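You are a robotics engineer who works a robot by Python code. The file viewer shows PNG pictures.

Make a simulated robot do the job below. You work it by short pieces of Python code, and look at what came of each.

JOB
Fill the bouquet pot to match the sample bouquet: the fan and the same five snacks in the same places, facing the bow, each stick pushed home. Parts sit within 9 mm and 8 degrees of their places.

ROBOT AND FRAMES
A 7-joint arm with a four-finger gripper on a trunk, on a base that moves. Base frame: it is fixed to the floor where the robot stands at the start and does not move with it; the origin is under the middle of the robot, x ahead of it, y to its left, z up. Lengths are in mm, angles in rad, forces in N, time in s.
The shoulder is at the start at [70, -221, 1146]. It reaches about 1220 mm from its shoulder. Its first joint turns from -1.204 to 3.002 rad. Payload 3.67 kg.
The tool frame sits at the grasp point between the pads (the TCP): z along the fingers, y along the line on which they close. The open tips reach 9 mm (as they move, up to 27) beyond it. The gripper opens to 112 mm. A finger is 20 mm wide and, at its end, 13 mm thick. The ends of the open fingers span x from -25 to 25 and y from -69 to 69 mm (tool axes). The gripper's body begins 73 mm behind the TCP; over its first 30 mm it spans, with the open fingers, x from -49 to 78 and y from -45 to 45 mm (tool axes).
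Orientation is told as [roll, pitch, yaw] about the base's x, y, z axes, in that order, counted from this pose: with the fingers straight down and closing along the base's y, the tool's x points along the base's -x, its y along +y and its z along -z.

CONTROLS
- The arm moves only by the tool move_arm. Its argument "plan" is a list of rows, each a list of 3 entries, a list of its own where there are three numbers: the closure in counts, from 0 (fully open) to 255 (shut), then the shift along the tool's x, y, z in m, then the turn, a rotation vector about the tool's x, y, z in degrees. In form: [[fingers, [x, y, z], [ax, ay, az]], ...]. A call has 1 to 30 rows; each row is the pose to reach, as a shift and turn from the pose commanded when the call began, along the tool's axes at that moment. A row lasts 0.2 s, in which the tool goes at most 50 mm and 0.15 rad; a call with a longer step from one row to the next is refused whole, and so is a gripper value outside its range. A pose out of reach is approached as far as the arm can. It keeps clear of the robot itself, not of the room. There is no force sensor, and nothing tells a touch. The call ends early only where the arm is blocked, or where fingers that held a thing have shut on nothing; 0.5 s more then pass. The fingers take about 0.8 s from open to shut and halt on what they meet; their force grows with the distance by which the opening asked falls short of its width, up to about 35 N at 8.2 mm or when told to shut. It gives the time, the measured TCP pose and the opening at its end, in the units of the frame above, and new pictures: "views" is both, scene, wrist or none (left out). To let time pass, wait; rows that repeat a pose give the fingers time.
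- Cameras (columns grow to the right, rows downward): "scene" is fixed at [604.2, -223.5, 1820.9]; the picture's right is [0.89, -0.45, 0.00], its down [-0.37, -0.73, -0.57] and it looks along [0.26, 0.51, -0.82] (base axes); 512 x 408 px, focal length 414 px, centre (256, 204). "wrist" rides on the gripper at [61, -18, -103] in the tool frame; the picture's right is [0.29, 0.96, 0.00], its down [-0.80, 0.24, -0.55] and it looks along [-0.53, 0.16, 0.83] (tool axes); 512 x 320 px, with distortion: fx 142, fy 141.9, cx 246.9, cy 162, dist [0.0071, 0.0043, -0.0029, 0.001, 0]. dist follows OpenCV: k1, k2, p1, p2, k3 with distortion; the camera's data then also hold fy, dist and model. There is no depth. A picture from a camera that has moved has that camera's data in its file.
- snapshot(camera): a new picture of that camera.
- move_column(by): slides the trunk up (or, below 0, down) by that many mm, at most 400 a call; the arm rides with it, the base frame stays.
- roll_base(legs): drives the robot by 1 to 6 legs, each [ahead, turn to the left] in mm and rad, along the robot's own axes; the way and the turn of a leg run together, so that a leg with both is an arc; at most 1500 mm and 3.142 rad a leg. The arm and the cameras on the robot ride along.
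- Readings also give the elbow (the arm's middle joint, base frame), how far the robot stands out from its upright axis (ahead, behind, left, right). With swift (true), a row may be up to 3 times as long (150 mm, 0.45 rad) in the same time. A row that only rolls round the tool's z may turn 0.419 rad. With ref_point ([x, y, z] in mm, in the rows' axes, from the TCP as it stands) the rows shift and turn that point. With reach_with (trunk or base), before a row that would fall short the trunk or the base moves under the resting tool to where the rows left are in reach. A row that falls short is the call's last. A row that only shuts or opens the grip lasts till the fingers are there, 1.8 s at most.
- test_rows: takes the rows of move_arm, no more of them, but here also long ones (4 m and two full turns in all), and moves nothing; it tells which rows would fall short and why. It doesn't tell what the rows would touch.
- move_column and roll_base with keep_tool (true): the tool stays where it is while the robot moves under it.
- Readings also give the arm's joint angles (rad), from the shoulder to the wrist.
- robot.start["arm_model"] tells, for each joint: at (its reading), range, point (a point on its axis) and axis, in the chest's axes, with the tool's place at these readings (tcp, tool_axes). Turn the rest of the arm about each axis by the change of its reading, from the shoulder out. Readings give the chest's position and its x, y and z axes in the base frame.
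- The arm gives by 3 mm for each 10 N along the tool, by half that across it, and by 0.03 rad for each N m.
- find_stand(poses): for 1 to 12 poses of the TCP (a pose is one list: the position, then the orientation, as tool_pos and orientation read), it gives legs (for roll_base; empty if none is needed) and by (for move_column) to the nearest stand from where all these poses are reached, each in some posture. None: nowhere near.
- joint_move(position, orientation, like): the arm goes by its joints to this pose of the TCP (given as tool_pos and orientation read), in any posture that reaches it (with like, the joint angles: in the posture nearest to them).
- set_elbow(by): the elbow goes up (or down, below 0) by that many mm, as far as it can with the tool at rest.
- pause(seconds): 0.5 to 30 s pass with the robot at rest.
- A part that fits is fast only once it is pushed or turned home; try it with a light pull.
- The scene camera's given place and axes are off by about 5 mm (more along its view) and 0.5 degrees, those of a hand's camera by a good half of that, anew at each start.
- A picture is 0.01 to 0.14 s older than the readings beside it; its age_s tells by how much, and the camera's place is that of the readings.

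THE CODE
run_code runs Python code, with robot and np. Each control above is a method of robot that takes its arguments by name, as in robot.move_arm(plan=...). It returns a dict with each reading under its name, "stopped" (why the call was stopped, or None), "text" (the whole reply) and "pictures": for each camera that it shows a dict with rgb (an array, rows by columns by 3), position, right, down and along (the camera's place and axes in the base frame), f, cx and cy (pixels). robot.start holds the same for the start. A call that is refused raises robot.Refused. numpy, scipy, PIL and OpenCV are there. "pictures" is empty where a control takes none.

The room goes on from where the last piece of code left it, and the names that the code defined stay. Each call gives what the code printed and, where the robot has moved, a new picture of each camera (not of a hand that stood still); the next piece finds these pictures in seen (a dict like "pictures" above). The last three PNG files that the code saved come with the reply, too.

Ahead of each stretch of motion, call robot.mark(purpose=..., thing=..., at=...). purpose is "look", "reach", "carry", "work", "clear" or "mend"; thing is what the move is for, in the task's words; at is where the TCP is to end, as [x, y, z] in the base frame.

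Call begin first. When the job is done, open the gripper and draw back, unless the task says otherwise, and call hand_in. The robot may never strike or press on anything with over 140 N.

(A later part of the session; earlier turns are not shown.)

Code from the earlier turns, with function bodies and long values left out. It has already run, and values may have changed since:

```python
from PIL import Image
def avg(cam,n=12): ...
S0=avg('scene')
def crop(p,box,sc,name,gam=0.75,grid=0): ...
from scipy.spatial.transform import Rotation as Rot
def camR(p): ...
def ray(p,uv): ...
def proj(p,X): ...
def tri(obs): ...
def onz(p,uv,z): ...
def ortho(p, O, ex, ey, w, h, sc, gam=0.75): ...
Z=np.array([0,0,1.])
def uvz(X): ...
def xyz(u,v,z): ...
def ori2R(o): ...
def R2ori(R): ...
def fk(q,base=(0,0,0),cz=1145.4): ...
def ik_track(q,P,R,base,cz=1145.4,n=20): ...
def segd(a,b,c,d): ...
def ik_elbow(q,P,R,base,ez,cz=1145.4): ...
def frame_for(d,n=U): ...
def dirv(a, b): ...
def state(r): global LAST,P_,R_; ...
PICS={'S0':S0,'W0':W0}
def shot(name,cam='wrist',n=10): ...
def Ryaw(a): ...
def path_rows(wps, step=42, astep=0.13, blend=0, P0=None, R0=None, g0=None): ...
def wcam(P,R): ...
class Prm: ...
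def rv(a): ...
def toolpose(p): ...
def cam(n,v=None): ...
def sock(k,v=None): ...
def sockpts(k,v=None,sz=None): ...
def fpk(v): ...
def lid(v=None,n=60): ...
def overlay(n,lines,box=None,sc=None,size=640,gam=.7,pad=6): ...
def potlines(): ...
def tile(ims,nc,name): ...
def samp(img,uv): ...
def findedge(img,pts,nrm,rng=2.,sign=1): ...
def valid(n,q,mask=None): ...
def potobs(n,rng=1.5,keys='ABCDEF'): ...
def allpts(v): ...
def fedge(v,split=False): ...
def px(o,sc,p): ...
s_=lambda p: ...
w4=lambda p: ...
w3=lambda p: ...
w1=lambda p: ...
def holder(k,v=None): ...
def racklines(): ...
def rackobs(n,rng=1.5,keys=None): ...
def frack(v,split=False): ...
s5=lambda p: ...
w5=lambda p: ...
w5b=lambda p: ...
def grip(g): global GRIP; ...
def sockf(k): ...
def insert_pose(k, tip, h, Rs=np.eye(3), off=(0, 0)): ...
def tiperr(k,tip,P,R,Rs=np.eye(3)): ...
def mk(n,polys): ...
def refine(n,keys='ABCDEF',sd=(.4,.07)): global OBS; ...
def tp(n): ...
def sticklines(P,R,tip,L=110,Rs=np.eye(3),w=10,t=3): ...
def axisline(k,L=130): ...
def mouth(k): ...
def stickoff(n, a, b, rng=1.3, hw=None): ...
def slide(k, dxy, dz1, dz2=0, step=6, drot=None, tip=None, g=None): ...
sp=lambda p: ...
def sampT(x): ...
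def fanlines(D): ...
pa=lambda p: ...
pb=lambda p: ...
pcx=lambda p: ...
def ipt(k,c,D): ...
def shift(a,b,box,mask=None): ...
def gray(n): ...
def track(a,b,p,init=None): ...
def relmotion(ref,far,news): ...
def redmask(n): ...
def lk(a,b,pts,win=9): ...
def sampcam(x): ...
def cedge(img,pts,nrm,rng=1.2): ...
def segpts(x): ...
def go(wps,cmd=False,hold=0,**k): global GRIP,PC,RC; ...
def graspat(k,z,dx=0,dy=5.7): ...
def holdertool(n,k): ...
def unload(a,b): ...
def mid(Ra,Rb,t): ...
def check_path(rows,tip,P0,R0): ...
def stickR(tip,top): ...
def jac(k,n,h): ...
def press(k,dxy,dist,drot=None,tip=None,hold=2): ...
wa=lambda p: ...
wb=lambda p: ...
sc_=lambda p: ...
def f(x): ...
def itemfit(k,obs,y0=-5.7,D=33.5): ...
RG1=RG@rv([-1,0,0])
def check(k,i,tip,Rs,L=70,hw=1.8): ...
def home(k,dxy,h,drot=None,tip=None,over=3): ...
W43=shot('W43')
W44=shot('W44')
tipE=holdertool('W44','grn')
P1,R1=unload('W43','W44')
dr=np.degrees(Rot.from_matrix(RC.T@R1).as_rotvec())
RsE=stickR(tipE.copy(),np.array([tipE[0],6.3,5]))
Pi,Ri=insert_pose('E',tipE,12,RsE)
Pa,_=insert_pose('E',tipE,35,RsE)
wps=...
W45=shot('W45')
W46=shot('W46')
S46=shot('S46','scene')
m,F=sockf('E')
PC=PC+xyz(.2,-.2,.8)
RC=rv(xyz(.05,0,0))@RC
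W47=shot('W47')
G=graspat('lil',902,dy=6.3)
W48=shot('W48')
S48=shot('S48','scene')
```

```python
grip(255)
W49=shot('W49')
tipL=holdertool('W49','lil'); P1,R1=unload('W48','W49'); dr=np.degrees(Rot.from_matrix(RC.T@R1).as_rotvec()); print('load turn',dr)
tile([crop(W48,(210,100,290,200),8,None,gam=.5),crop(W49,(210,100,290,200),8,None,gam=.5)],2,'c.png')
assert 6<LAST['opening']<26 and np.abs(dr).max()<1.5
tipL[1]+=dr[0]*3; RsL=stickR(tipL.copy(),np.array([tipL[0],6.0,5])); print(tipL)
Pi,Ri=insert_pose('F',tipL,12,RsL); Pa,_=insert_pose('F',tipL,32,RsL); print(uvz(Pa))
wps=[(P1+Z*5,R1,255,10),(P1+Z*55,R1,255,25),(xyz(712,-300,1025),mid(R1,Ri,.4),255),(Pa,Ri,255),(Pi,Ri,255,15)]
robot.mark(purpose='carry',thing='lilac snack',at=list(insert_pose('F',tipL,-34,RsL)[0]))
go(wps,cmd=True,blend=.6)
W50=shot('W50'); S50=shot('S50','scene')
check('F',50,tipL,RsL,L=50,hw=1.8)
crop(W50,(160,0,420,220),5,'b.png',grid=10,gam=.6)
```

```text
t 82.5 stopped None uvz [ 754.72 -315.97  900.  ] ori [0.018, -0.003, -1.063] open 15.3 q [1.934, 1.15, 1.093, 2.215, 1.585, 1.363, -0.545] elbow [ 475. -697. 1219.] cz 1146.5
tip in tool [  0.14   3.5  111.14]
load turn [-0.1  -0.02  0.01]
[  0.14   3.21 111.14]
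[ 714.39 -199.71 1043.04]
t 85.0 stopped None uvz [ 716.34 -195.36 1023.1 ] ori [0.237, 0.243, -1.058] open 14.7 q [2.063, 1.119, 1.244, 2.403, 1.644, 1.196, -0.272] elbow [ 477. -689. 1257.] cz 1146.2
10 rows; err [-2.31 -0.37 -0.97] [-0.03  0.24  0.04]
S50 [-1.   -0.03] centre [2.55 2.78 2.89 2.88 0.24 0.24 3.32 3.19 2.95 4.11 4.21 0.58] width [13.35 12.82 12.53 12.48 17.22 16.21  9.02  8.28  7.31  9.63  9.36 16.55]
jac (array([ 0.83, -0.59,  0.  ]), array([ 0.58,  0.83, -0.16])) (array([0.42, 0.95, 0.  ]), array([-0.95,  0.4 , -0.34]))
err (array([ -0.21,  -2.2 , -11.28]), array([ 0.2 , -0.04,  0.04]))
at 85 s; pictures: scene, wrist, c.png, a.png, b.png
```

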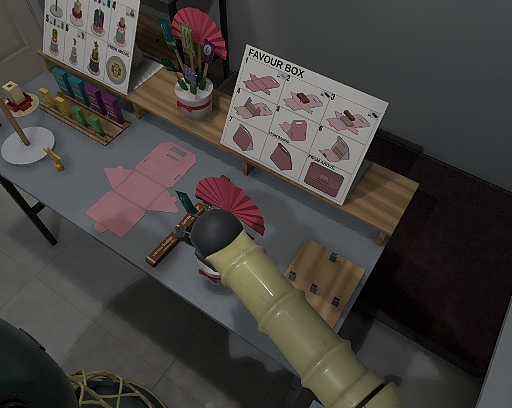

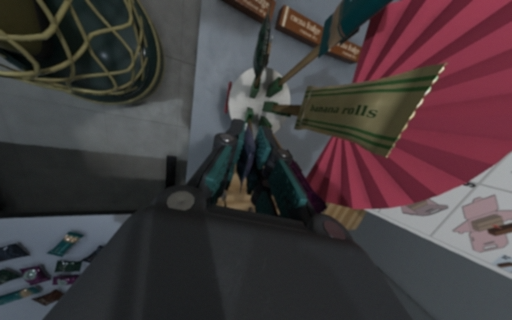

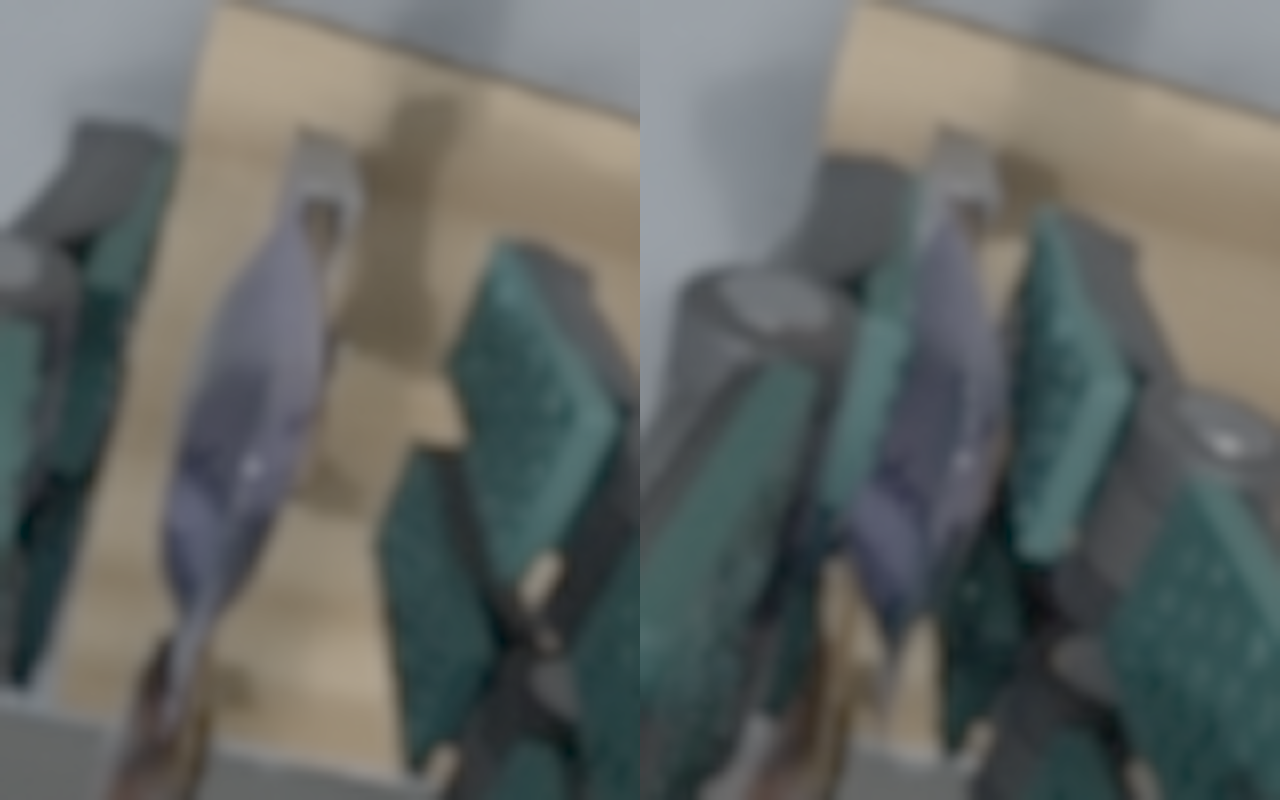

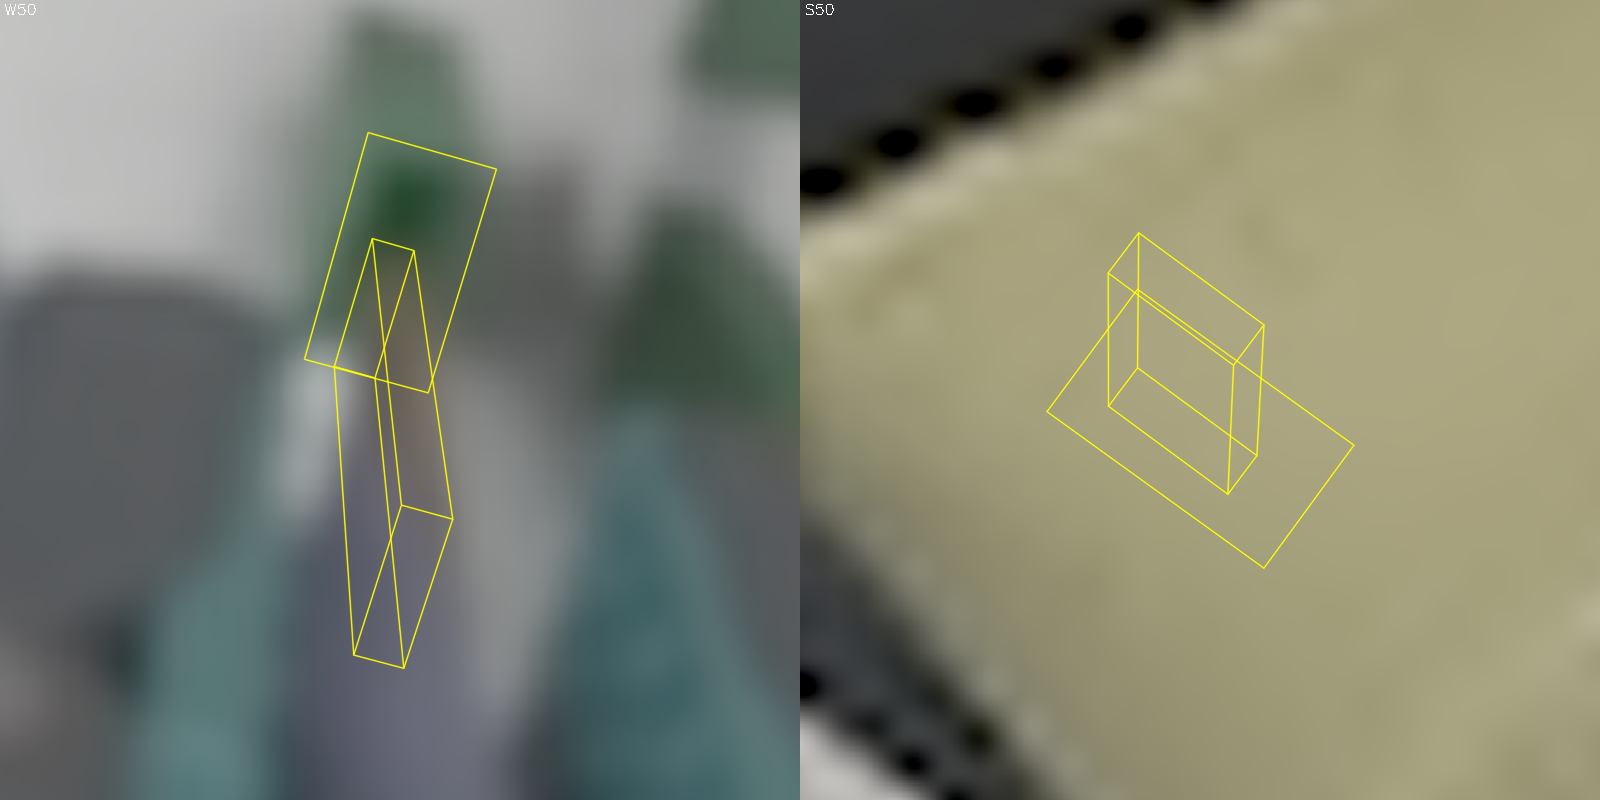

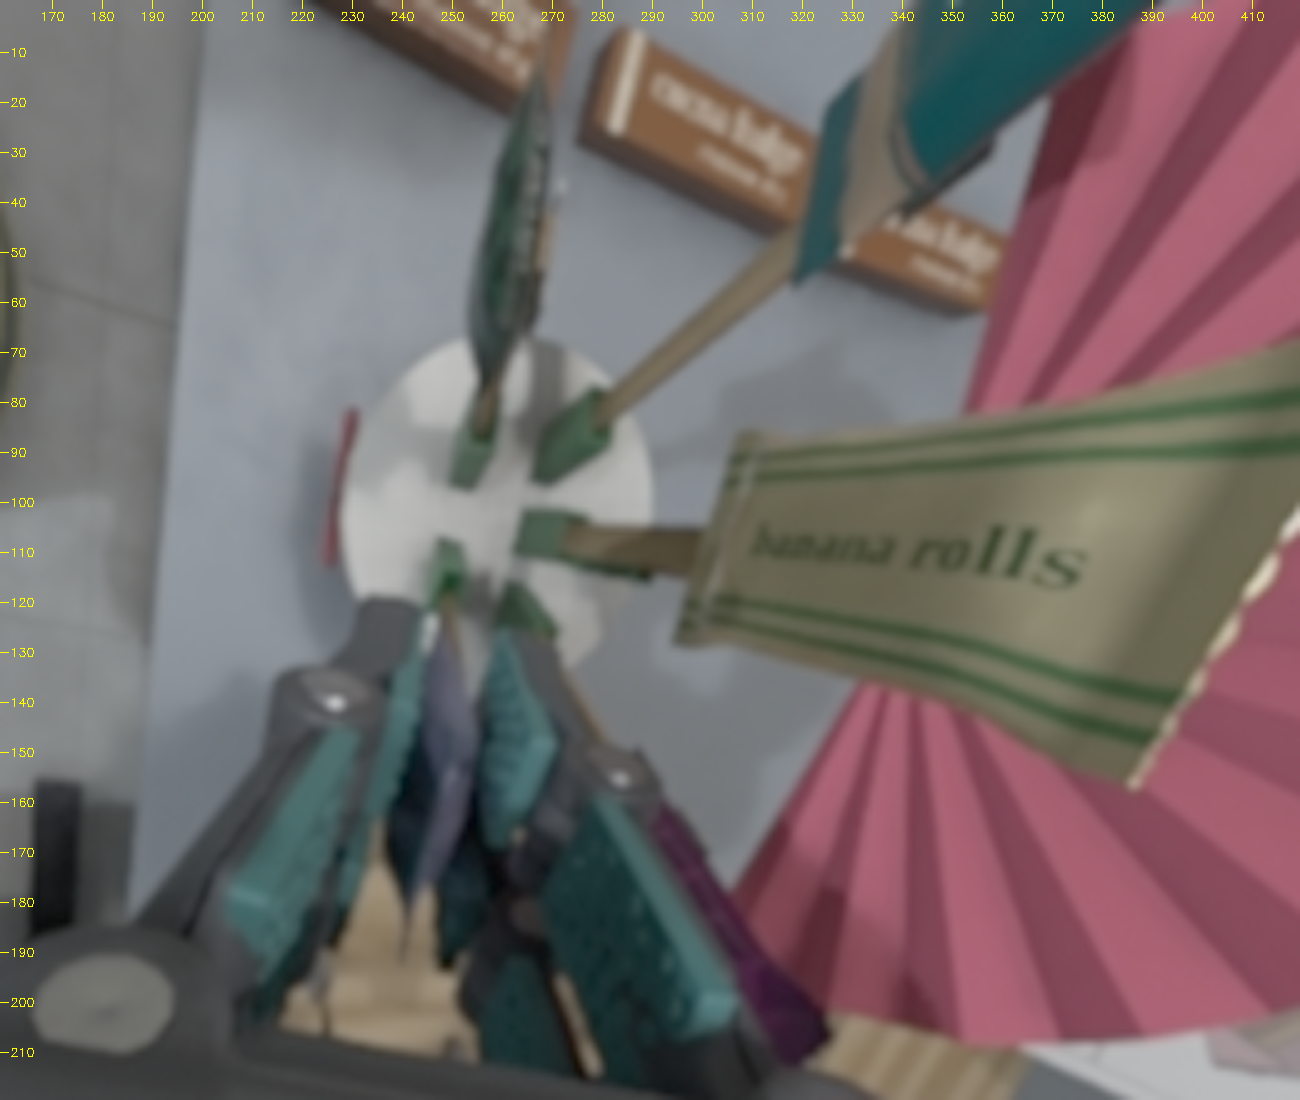

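```python
mk('W50',[[(0,320),(0,200),(190,150),(229,117),(254,117),(254,124),(275,125),(512,200),(512,320)],[(251,0),(275,0),(270,72),(261,88),(251,84)],[(270,102),(310,100),(310,120),(270,115)],[(274,80),(315,42),(322,55),(280,90)]])
refine('W50','BCEF',sd=(.7,.08))
print(tiperr('F',tipL,*tp('W50'),RsL))
P,R=tp('W50')
ims=[overlay('W50',potlines(),size=800,gam=.55)]
for t in (tipL,tipL+[0,.7,0]): ims.append(overlay('W50',sticklines(P,R,t,Rs=RsL,w=9.3,t=3,L=50)+mouth('F'),size=800,gam=.5))
tile(ims,3,'a.png')
tile([crop(PICS[n],(225,105,275,200),10,None,gam=.5) for n in('W49','W50')],2,'b.png')
```

```text
W50 79 0.25 [ 1.08 -0.13  0.26 -0.07 -0.03 -0.02]
(array([ -0.83,  -1.12, -11.5 ]), array([ 0.13, -0.07,  0.02]))
at 85 s; pictures: b.png
```

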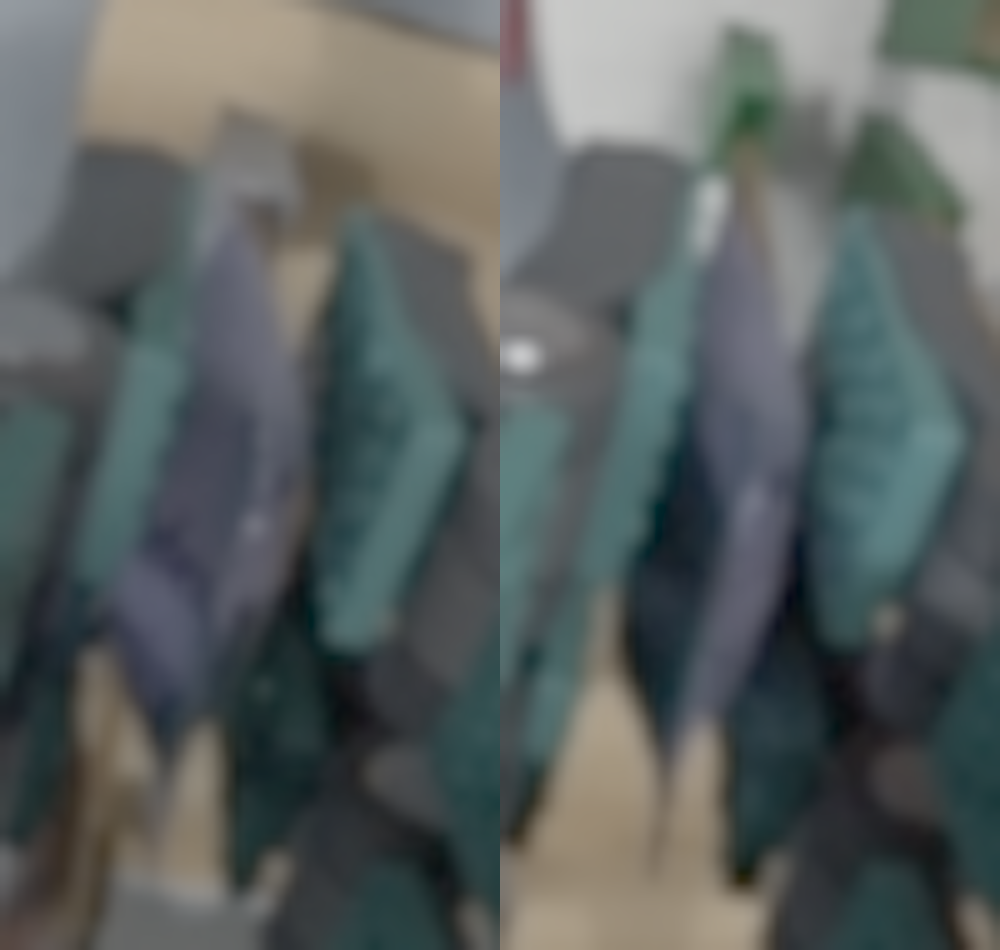

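```python
tipL=tipL+[0,.6,0]
robot.mark(purpose='work',thing='lilac snack',at=list(insert_pose('F',tipL,-34,RsL)[0]))
home('F',(.6,.5),11.5)
W51=shot('W51'); S51=shot('S51','scene')
print(tiperr('F',tipL,*tp('W51'),RsL))
tile([crop(W50,(210,80,290,200),8,None,gam=.5),crop(W51,(210,80,290,200),8,None,gam=.5)],2,'b.png'); tile([overlay('W51',potlines(),size=800,gam=.55)],1,'a.png')
```

```text
t 86.8 stopped None uvz [ 728.02 -183.33  981.  ] ori [0.243, 0.241, -1.058] open 14.7 q [2.004, 1.077, 1.194, 2.395, 1.541, 1.136, -0.23] elbow [ 498. -676. 1249.] cz 1146.6
9 rows; err [-1.35 -0.23  2.19] [-0.15 -0.09 -0.04]
(array([ 0.44,  1.16, 34.9 ]), array([-0.11, -0.14, -0.09]))
at 87 s; pictures: scene, wrist, b.png, a.png
```

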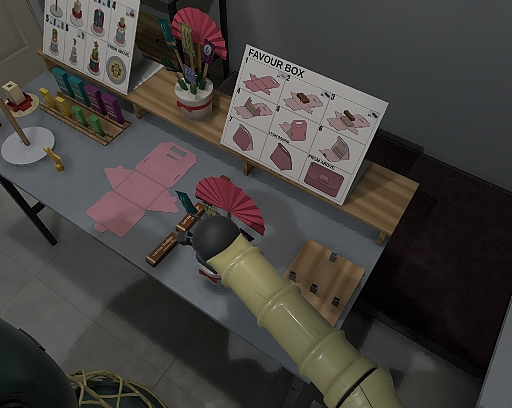

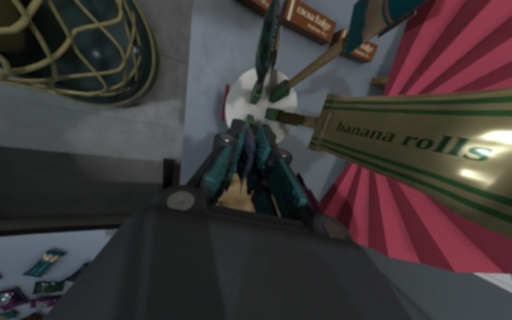

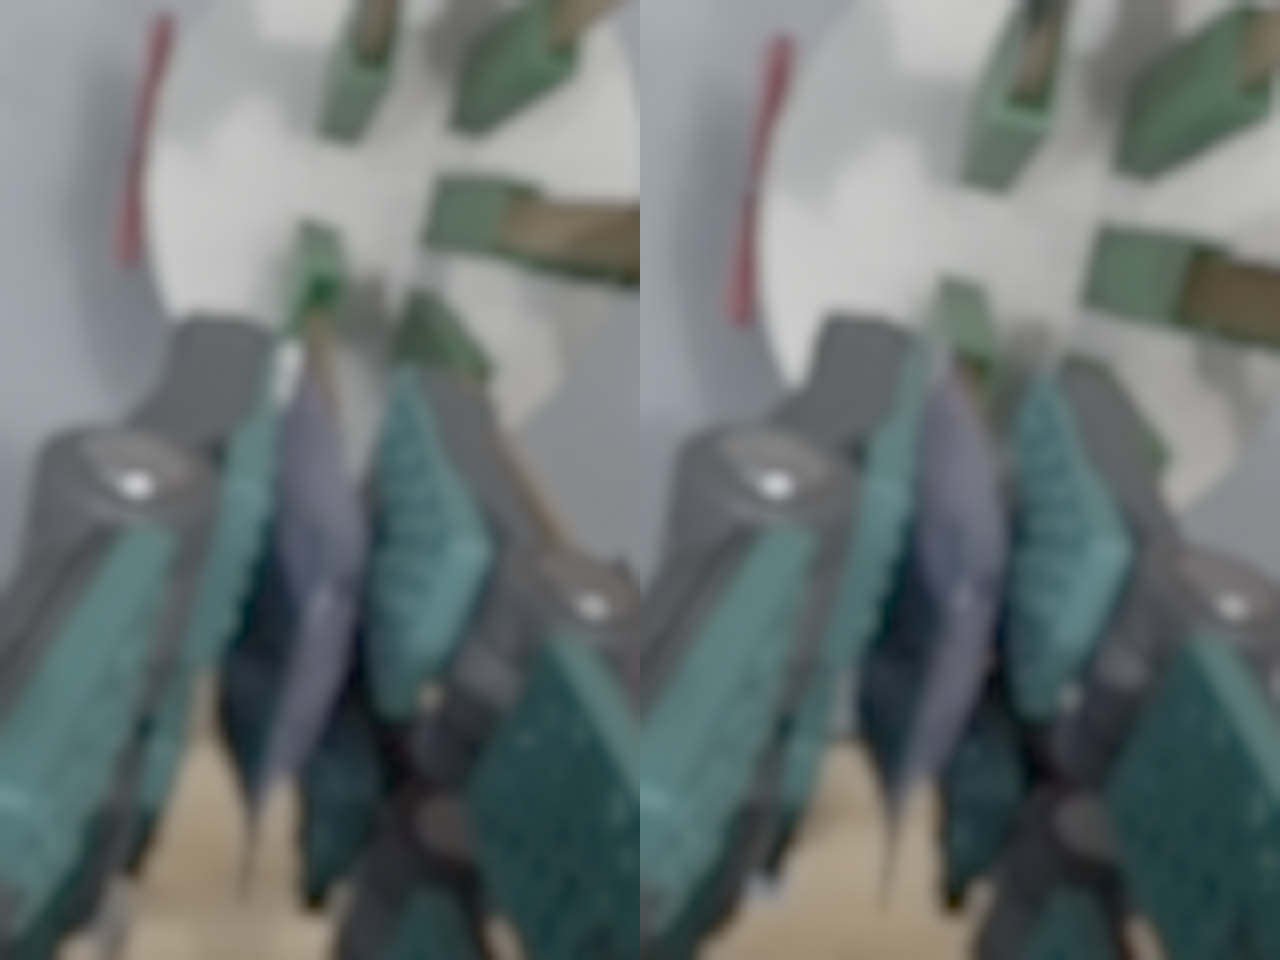

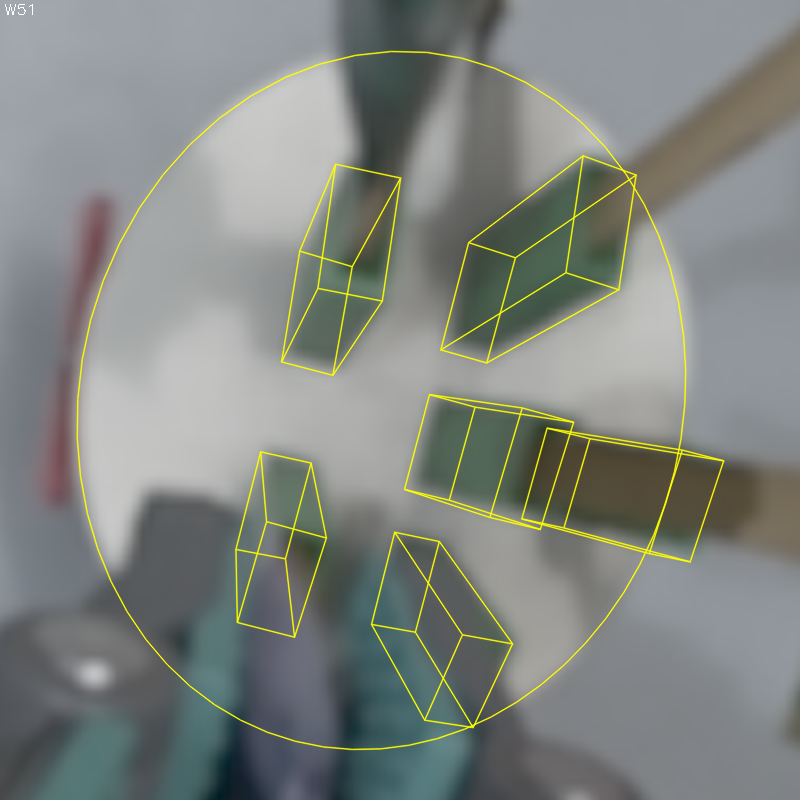

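```python
m,F=sockf('F'); E_=xyz(735,-430,1130)
robot.mark(purpose='clear',thing='lilac snack',at=list(E_))
grip(188)
go([(PC-F[:,2]*72,RC,188,31),(xyz(705,-245,1085),mid(RC,Ryaw(-90),.1),150,35)],cmd=True,blend=.4)
W52=shot('W52')
go([(E_,Ryaw(-90),0)],cmd=True,blend=.5)
W53=shot('W53'); S53=shot('S53','scene')
crop(S53,(165,170,275,290),9,'a.png',grid=5,gam=.6); crop(W52,(200,10,400,170),7,'b.png',grid=10,gam=.55); crop(W50,(280,50,460,170),7,'c.png',grid=10,gam=.55)
```

```text
t 87.6 stopped None uvz [ 729.55 -183.05  976.2 ] ori [0.243, 0.242, -1.058] open 29.7 q [2.0, 1.077, 1.192, 2.395, 1.534, 1.131, -0.229] elbow [ 496. -672. 1251.] cz 1147.5
t 89.1 stopped None uvz [ 704.71 -242.84 1083.1 ] ori [0.221, 0.222, -1.06] open 46.2 q [2.166, 1.218, 1.293, 2.381, 1.799, 1.333, -0.398] elbow [ 424. -710. 1259.] cz 1147.7
5 rows; err [-0.29  2.16 -1.9 ] [ 0.15 -0.24 -0.02]
t 91.3 stopped None uvz [ 735.2  -429.43 1129.8 ] ori [0.001, -0.001, -1.059] open 112.0 q [2.218, 1.319, 1.281, 2.089, 1.876, 1.785, -0.801] elbow [ 377. -730. 1237.] cz 1147.3
6 rows; err [ 0.2   0.57 -0.2 ] [-0.06 -0.06  0.02]
at 91 s; pictures: scene, wrist, a.png, b.png, c.png
```

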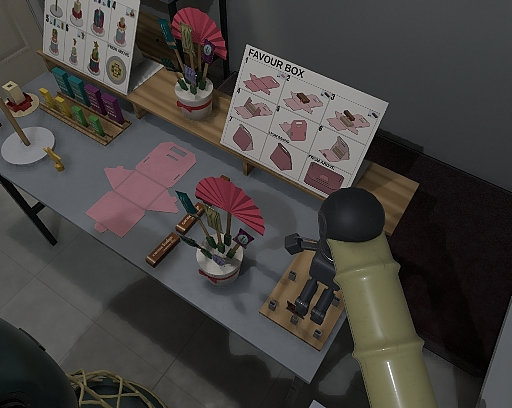

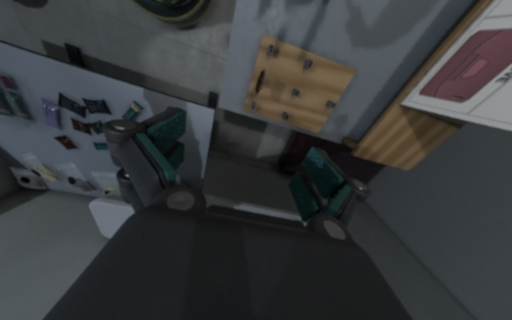

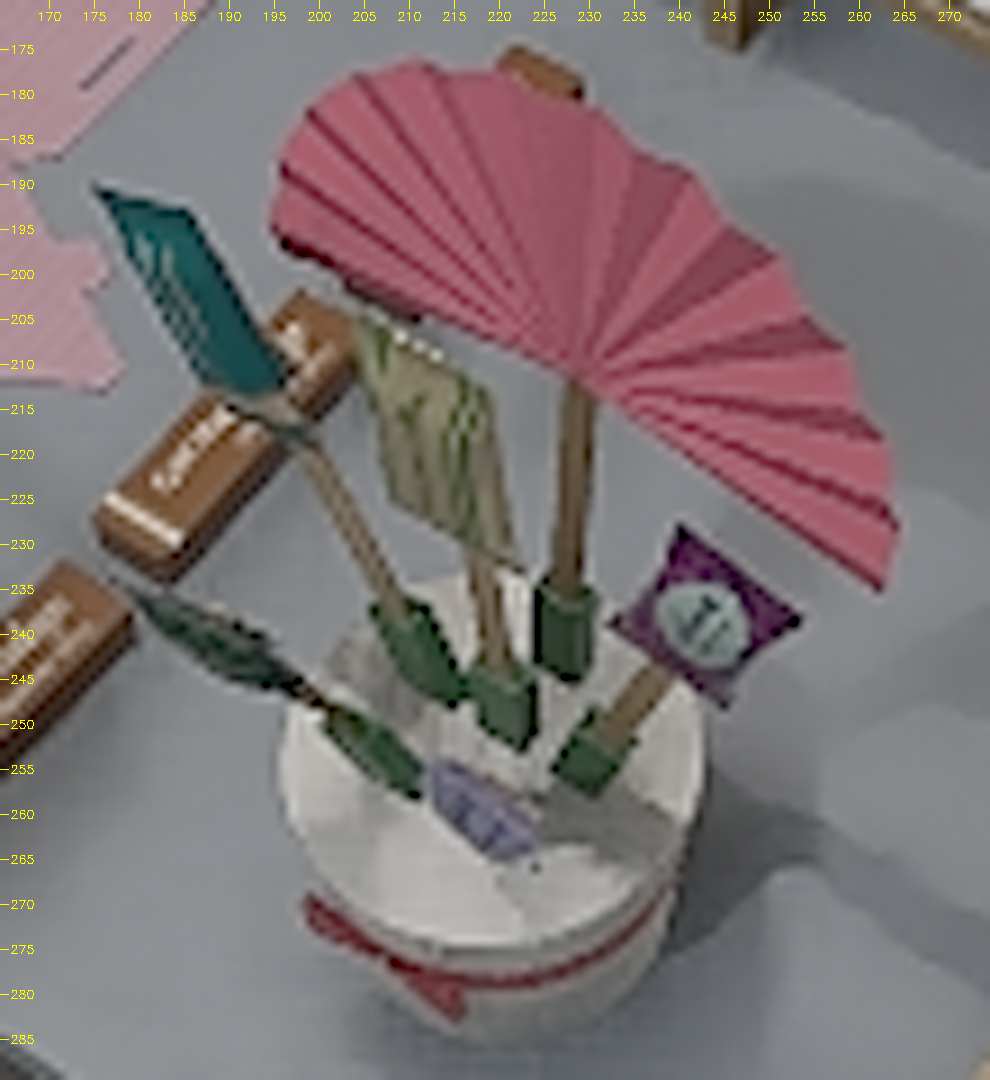

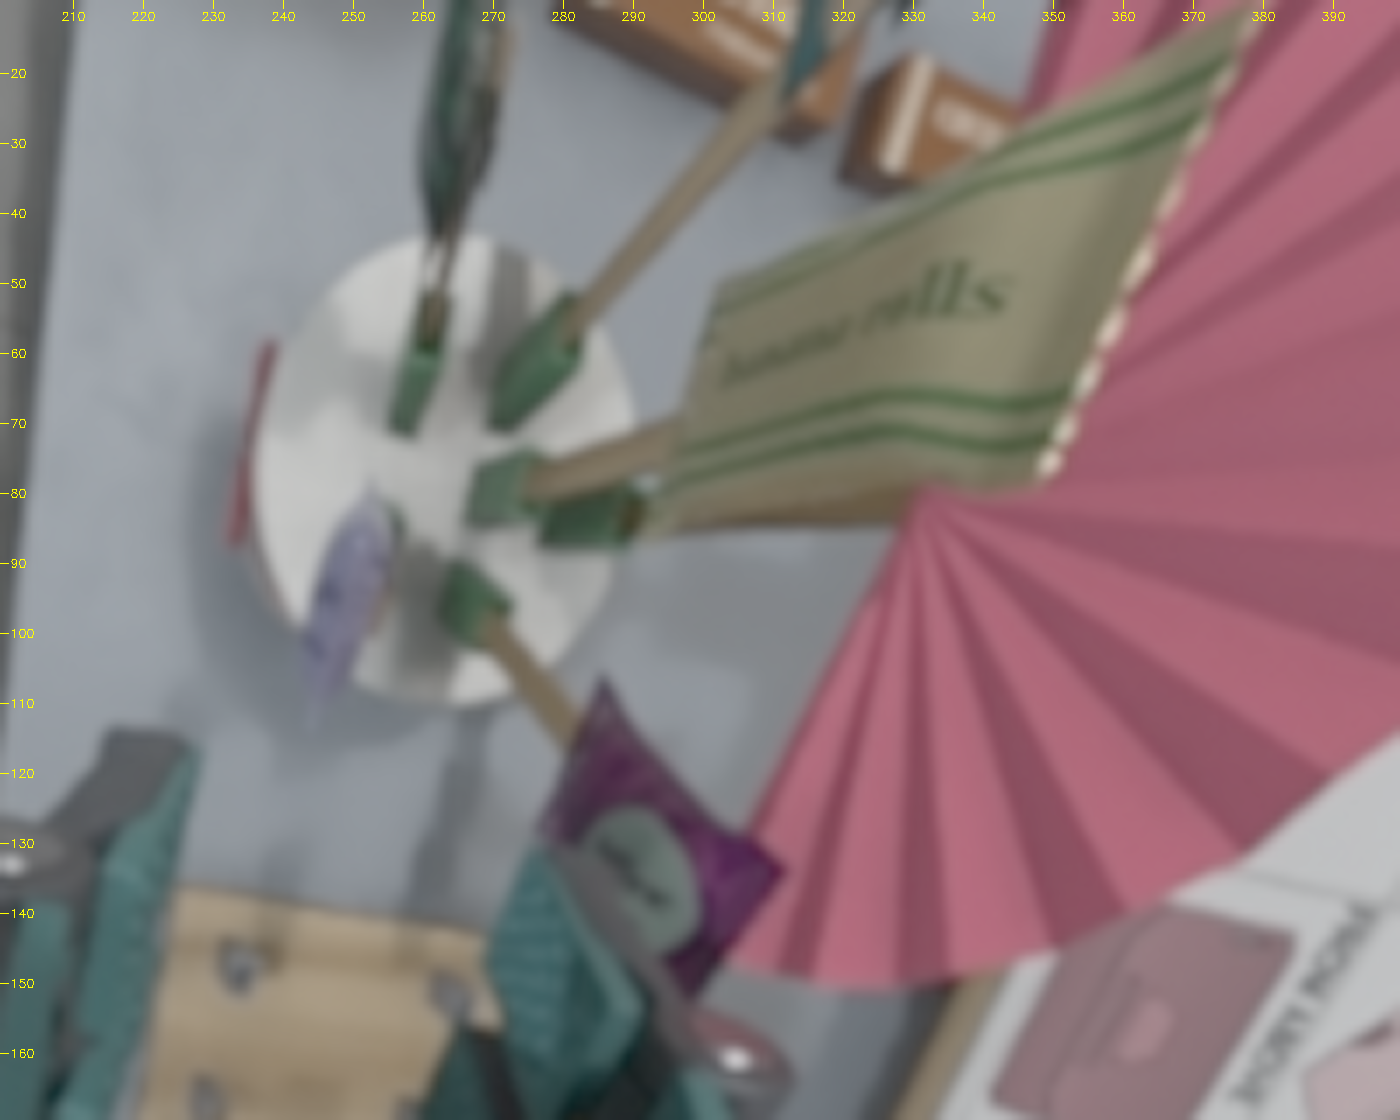

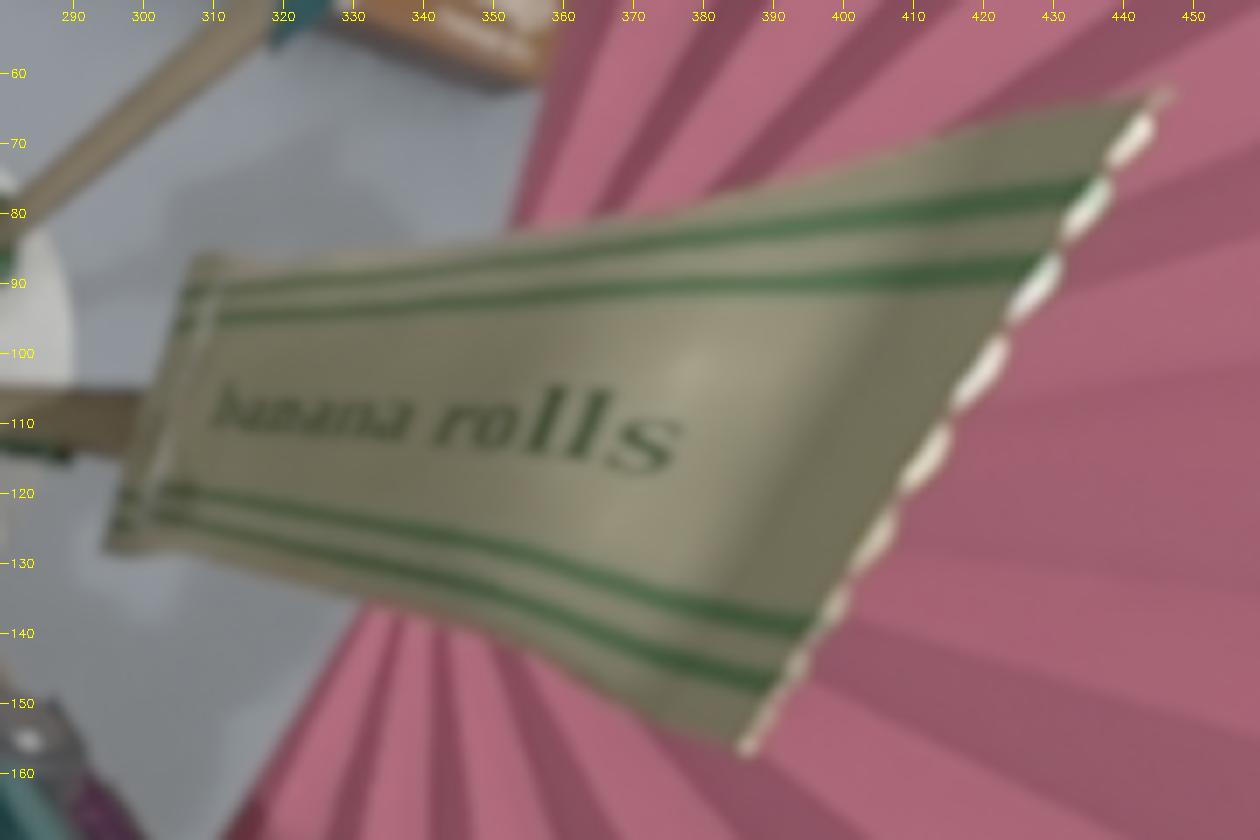

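```python
s53=lambda p:px((165,170),9,p); w52=lambda p:px((200,10),7,p); w50=lambda p:px((280,50),7,p); w45=lambda p:px((270,100),7,p); w47=lambda p:px((210,80),7,p); w42=lambda p:px((210,10),7,p); w50b=lambda p:px((160,0),5,p)
LS={}
LS['B']=itemfit('B',[('S53','tl',s53((88,183))),('S53','tr',s53((190,207))),('S53','br',s53((320,447))),('S53','bl',s53((224,406))),('W45','tl',w45((800,440))),('W45','tr',w45((560,745))),('W45','bl',w45((217,152))),('W47','tl',w47((1117,500))),('W47','tr',w47((910,787))),('W47','bl',w47((614,258)))],y0=-7)
LS['C']=itemfit('C',[('W50','tl',w50((1172,88))),('W50','tr',w50((745,757))),('W50','bl',w50((195,252))),('W50','br',w50((98,555))),('W52','tr',w52((1045,480))),('W52','bl',w52((720,282))),('S53','br',s53((528,573))),('S53','tl',s53((352,313)))],y0=-7)
LS['D']=itemfit('D',[('S53','tl',s53((679,520))),('S53','tr',s53((807,621))),('S53','bl',s53((605,622))),('S53','br',s53((729,711))),('W52','tl',w52((789,872))),('W52','bl',w52((604,672))),('W52','br',w52((533,838)))],y0=-7)
LS['E']=itemfit('E',[('S53','tl',s53((118,585))),('S53','br',s53((312,700))),('W47','tr',w47((190,492))),('W50','tl',w50b((552,40))),('W47','tl',w47((273,262)))],y0=-6.5)
LS['F']=itemfit('F',[('W52','tr',w52((308,735))),('W52','tl',w52((374,482))),('S53','tr',s53((540,871))),('S53','tl',s53((418,757)))],y0=-7.5)
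ls=sum(LS.values(),[])
tile([overlay('S53',ls,size=640,gam=.55),overlay('W52',LS['D']+LS['F'],size=640,gam=.55),overlay('W50',LS['E'],size=640,gam=.55),overlay('W47',LS['E'],size=640,gam=.55),overlay('W42',LS['D'],size=640,gam=.55),overlay('W37',LS['B'],size=640,gam=.55)],3,'a.png')
tile([crop(PICS[n],(170,183,205,225),12,None,gam=.55) for n in('S33','S38','S43','S48','S53')][::2]+[crop(PICS[n],(225,216,260,258),12,None,gam=.55) for n in('S43','S48','S53')],3,'b.png')
```

```text
B rot [-0.23 -1.86 -2.62] total 3.2 deeper -2.1 sd [0.26 0.11 0.99 0.51] centre off [ 4.33 -0.68 -2.04] res [ 0.42  0.36  0.76  0.91  0.55  0.12 -0.03  1.15 -0.16 -0.45 -1.14 -0.11 -1.46 -0.86  1.64  0.01  0.73  1.26 -0.5  -0.06]
C rot [-2.06 -0.03  0.87] total 2.2 deeper -1.8 sd [0.26 0.1  0.94 0.55] centre off [ 0.23 -5.26 -1.49] res [ 0.27 -0.52  0.9  -0.79 -0.38  0.49 -1.07 -0.46 -0.87  2.06 -0.64  1.24 -0.25  1.46 -0.66 -0.61]
D rot [-0.62  1.97 -1.89] total 2.8 deeper -1.0 sd [0.24 0.12 0.79 0.94] centre off [-5.02 -1.43 -0.87] res [-0.09  0.23 -0.09 -0.6   0.    0.15 -0.6  -0.1   0.02  0.29 -0.09  0.53 -0.09 -0.69]
E rot [-1.71 -0.5   1.72] total 2.5 deeper 2.7 sd [0.44 0.46 2.02 1.04] centre off [ 0.97 -2.51  2.95] res [ 0.51  0.01  2.34  2.74 -0.12  1.69  0.49 -0.46 -0.12 -1.49]
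F rot [-2.49  0.88  0.56] total 2.7 deeper 2.4 sd [0.64 0.7  3.39 8.  ] centre off [-1.21 -3.71  2.8 ] res [-0.41 -2.11 -0.86  2.76 -0.5  -2.5  -1.11 -0.51]
at 91 s; pictures: a.png, b.png
```

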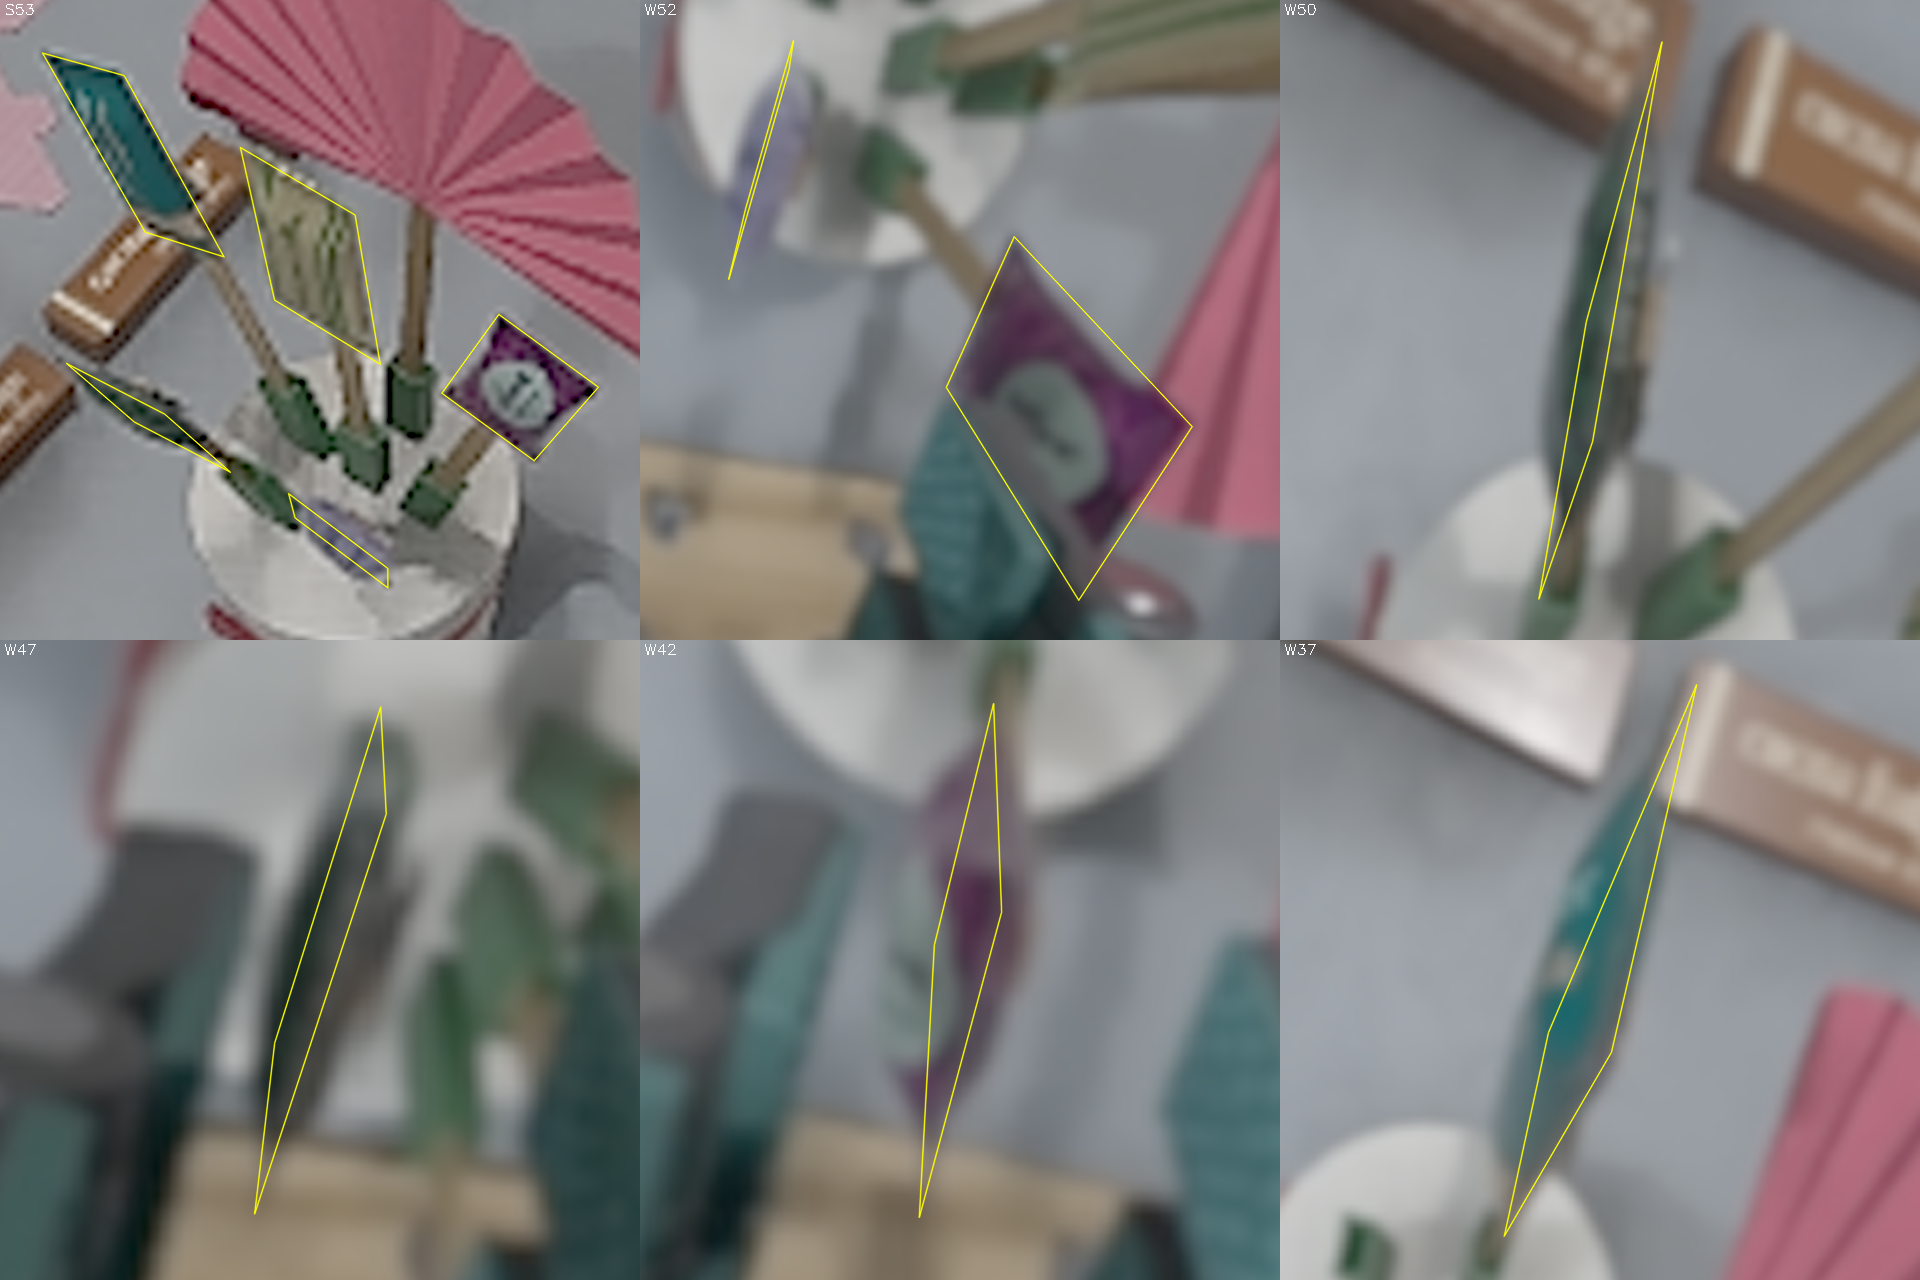

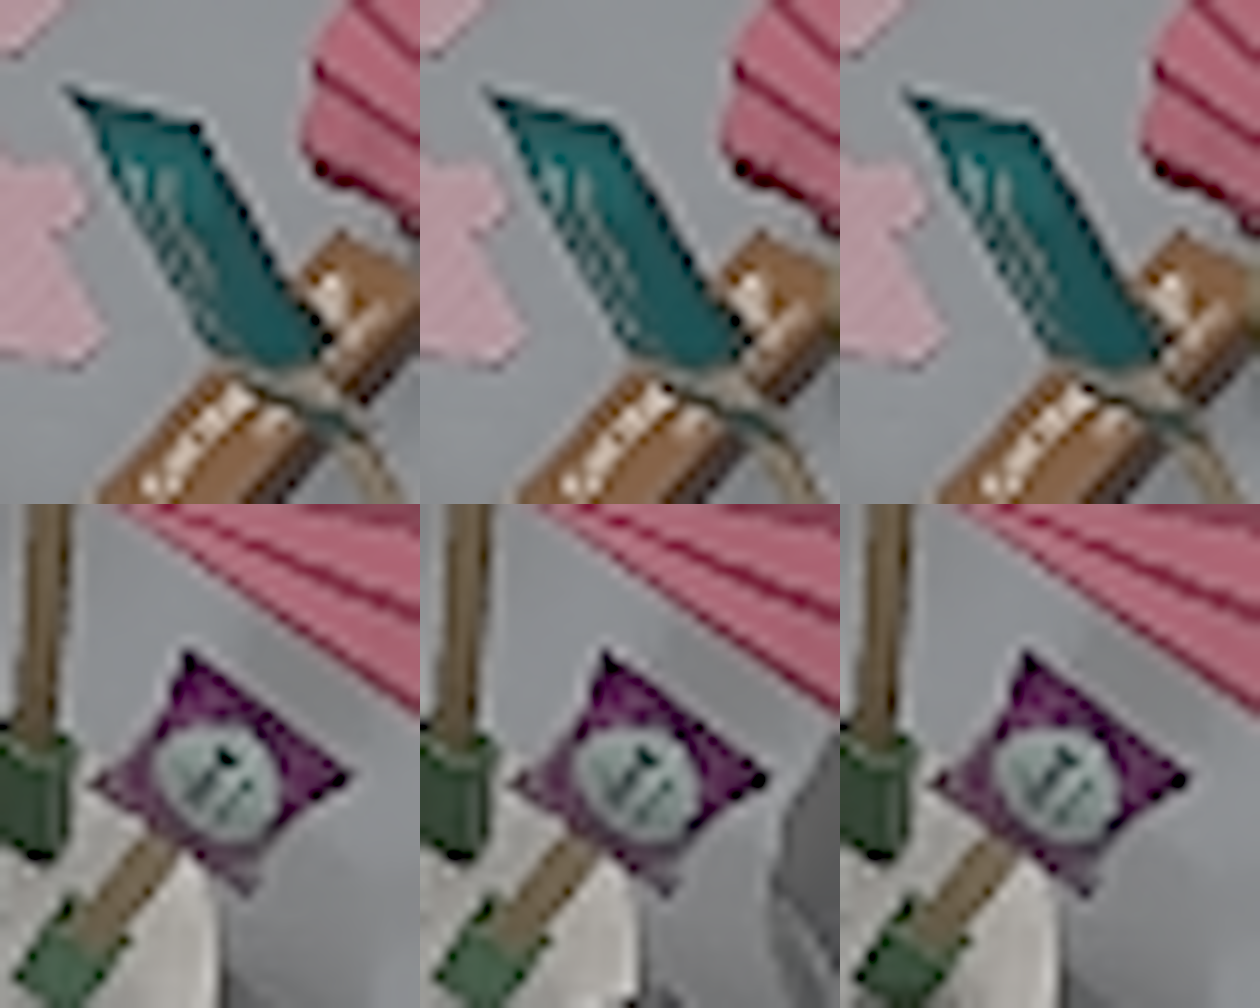

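```python
m,F=sockf('A')
hub,e=tri([(cam('W52'),w52((918,492))),(cam('W40'),px((180,40),7,(822,325))),(cam('W45'),w45((205,565))),(cam('W37'),w42((440,812))),(cam('S53'),s53((582,380)))]); print('hub',F.T@(hub-m),e)
l,e=tri([(cam('W45'),w45((535,130))),(cam('W47'),w47((915,238))),(cam('W37'),w42((620,292))),(cam('S53'),s53((280,248)))]); print('left',F.T@(l-m),e)
print('pot',shift('S0','S53',(198,268,240,286)),'rack',shift('S0','S53',(256,306,268,318)))
a=S0['f32']; b=S53['f32']*a[0:100,380:].mean()/S53['f32'][0:100,380:].mean()
Image.fromarray(np.uint8(np.clip(np.abs(a-b)*4,0,255))).resize((1280,1020)).save('a.png')
crop(W53,(220,20,380,150),6,'b.png')
```

```text
hub [ -0.79  -2.28 -95.17] [array([0.05, 1.62]), array([-1.7 ,  0.06]), array([0.46, 0.  ]), array([1.04, 0.12]), array([-0.81,  0.06])]
left [ 99.05  -2.38 -78.78] [array([ 0.31, -0.64]), array([1.44, 0.07]), array([-0.22,  1.83]), array([-0.54,  0.43])]
pot [0.01 0.   0.96] rack [-0.02  0.01  0.79]
at 91 s; pictures: a.png, b.png
```

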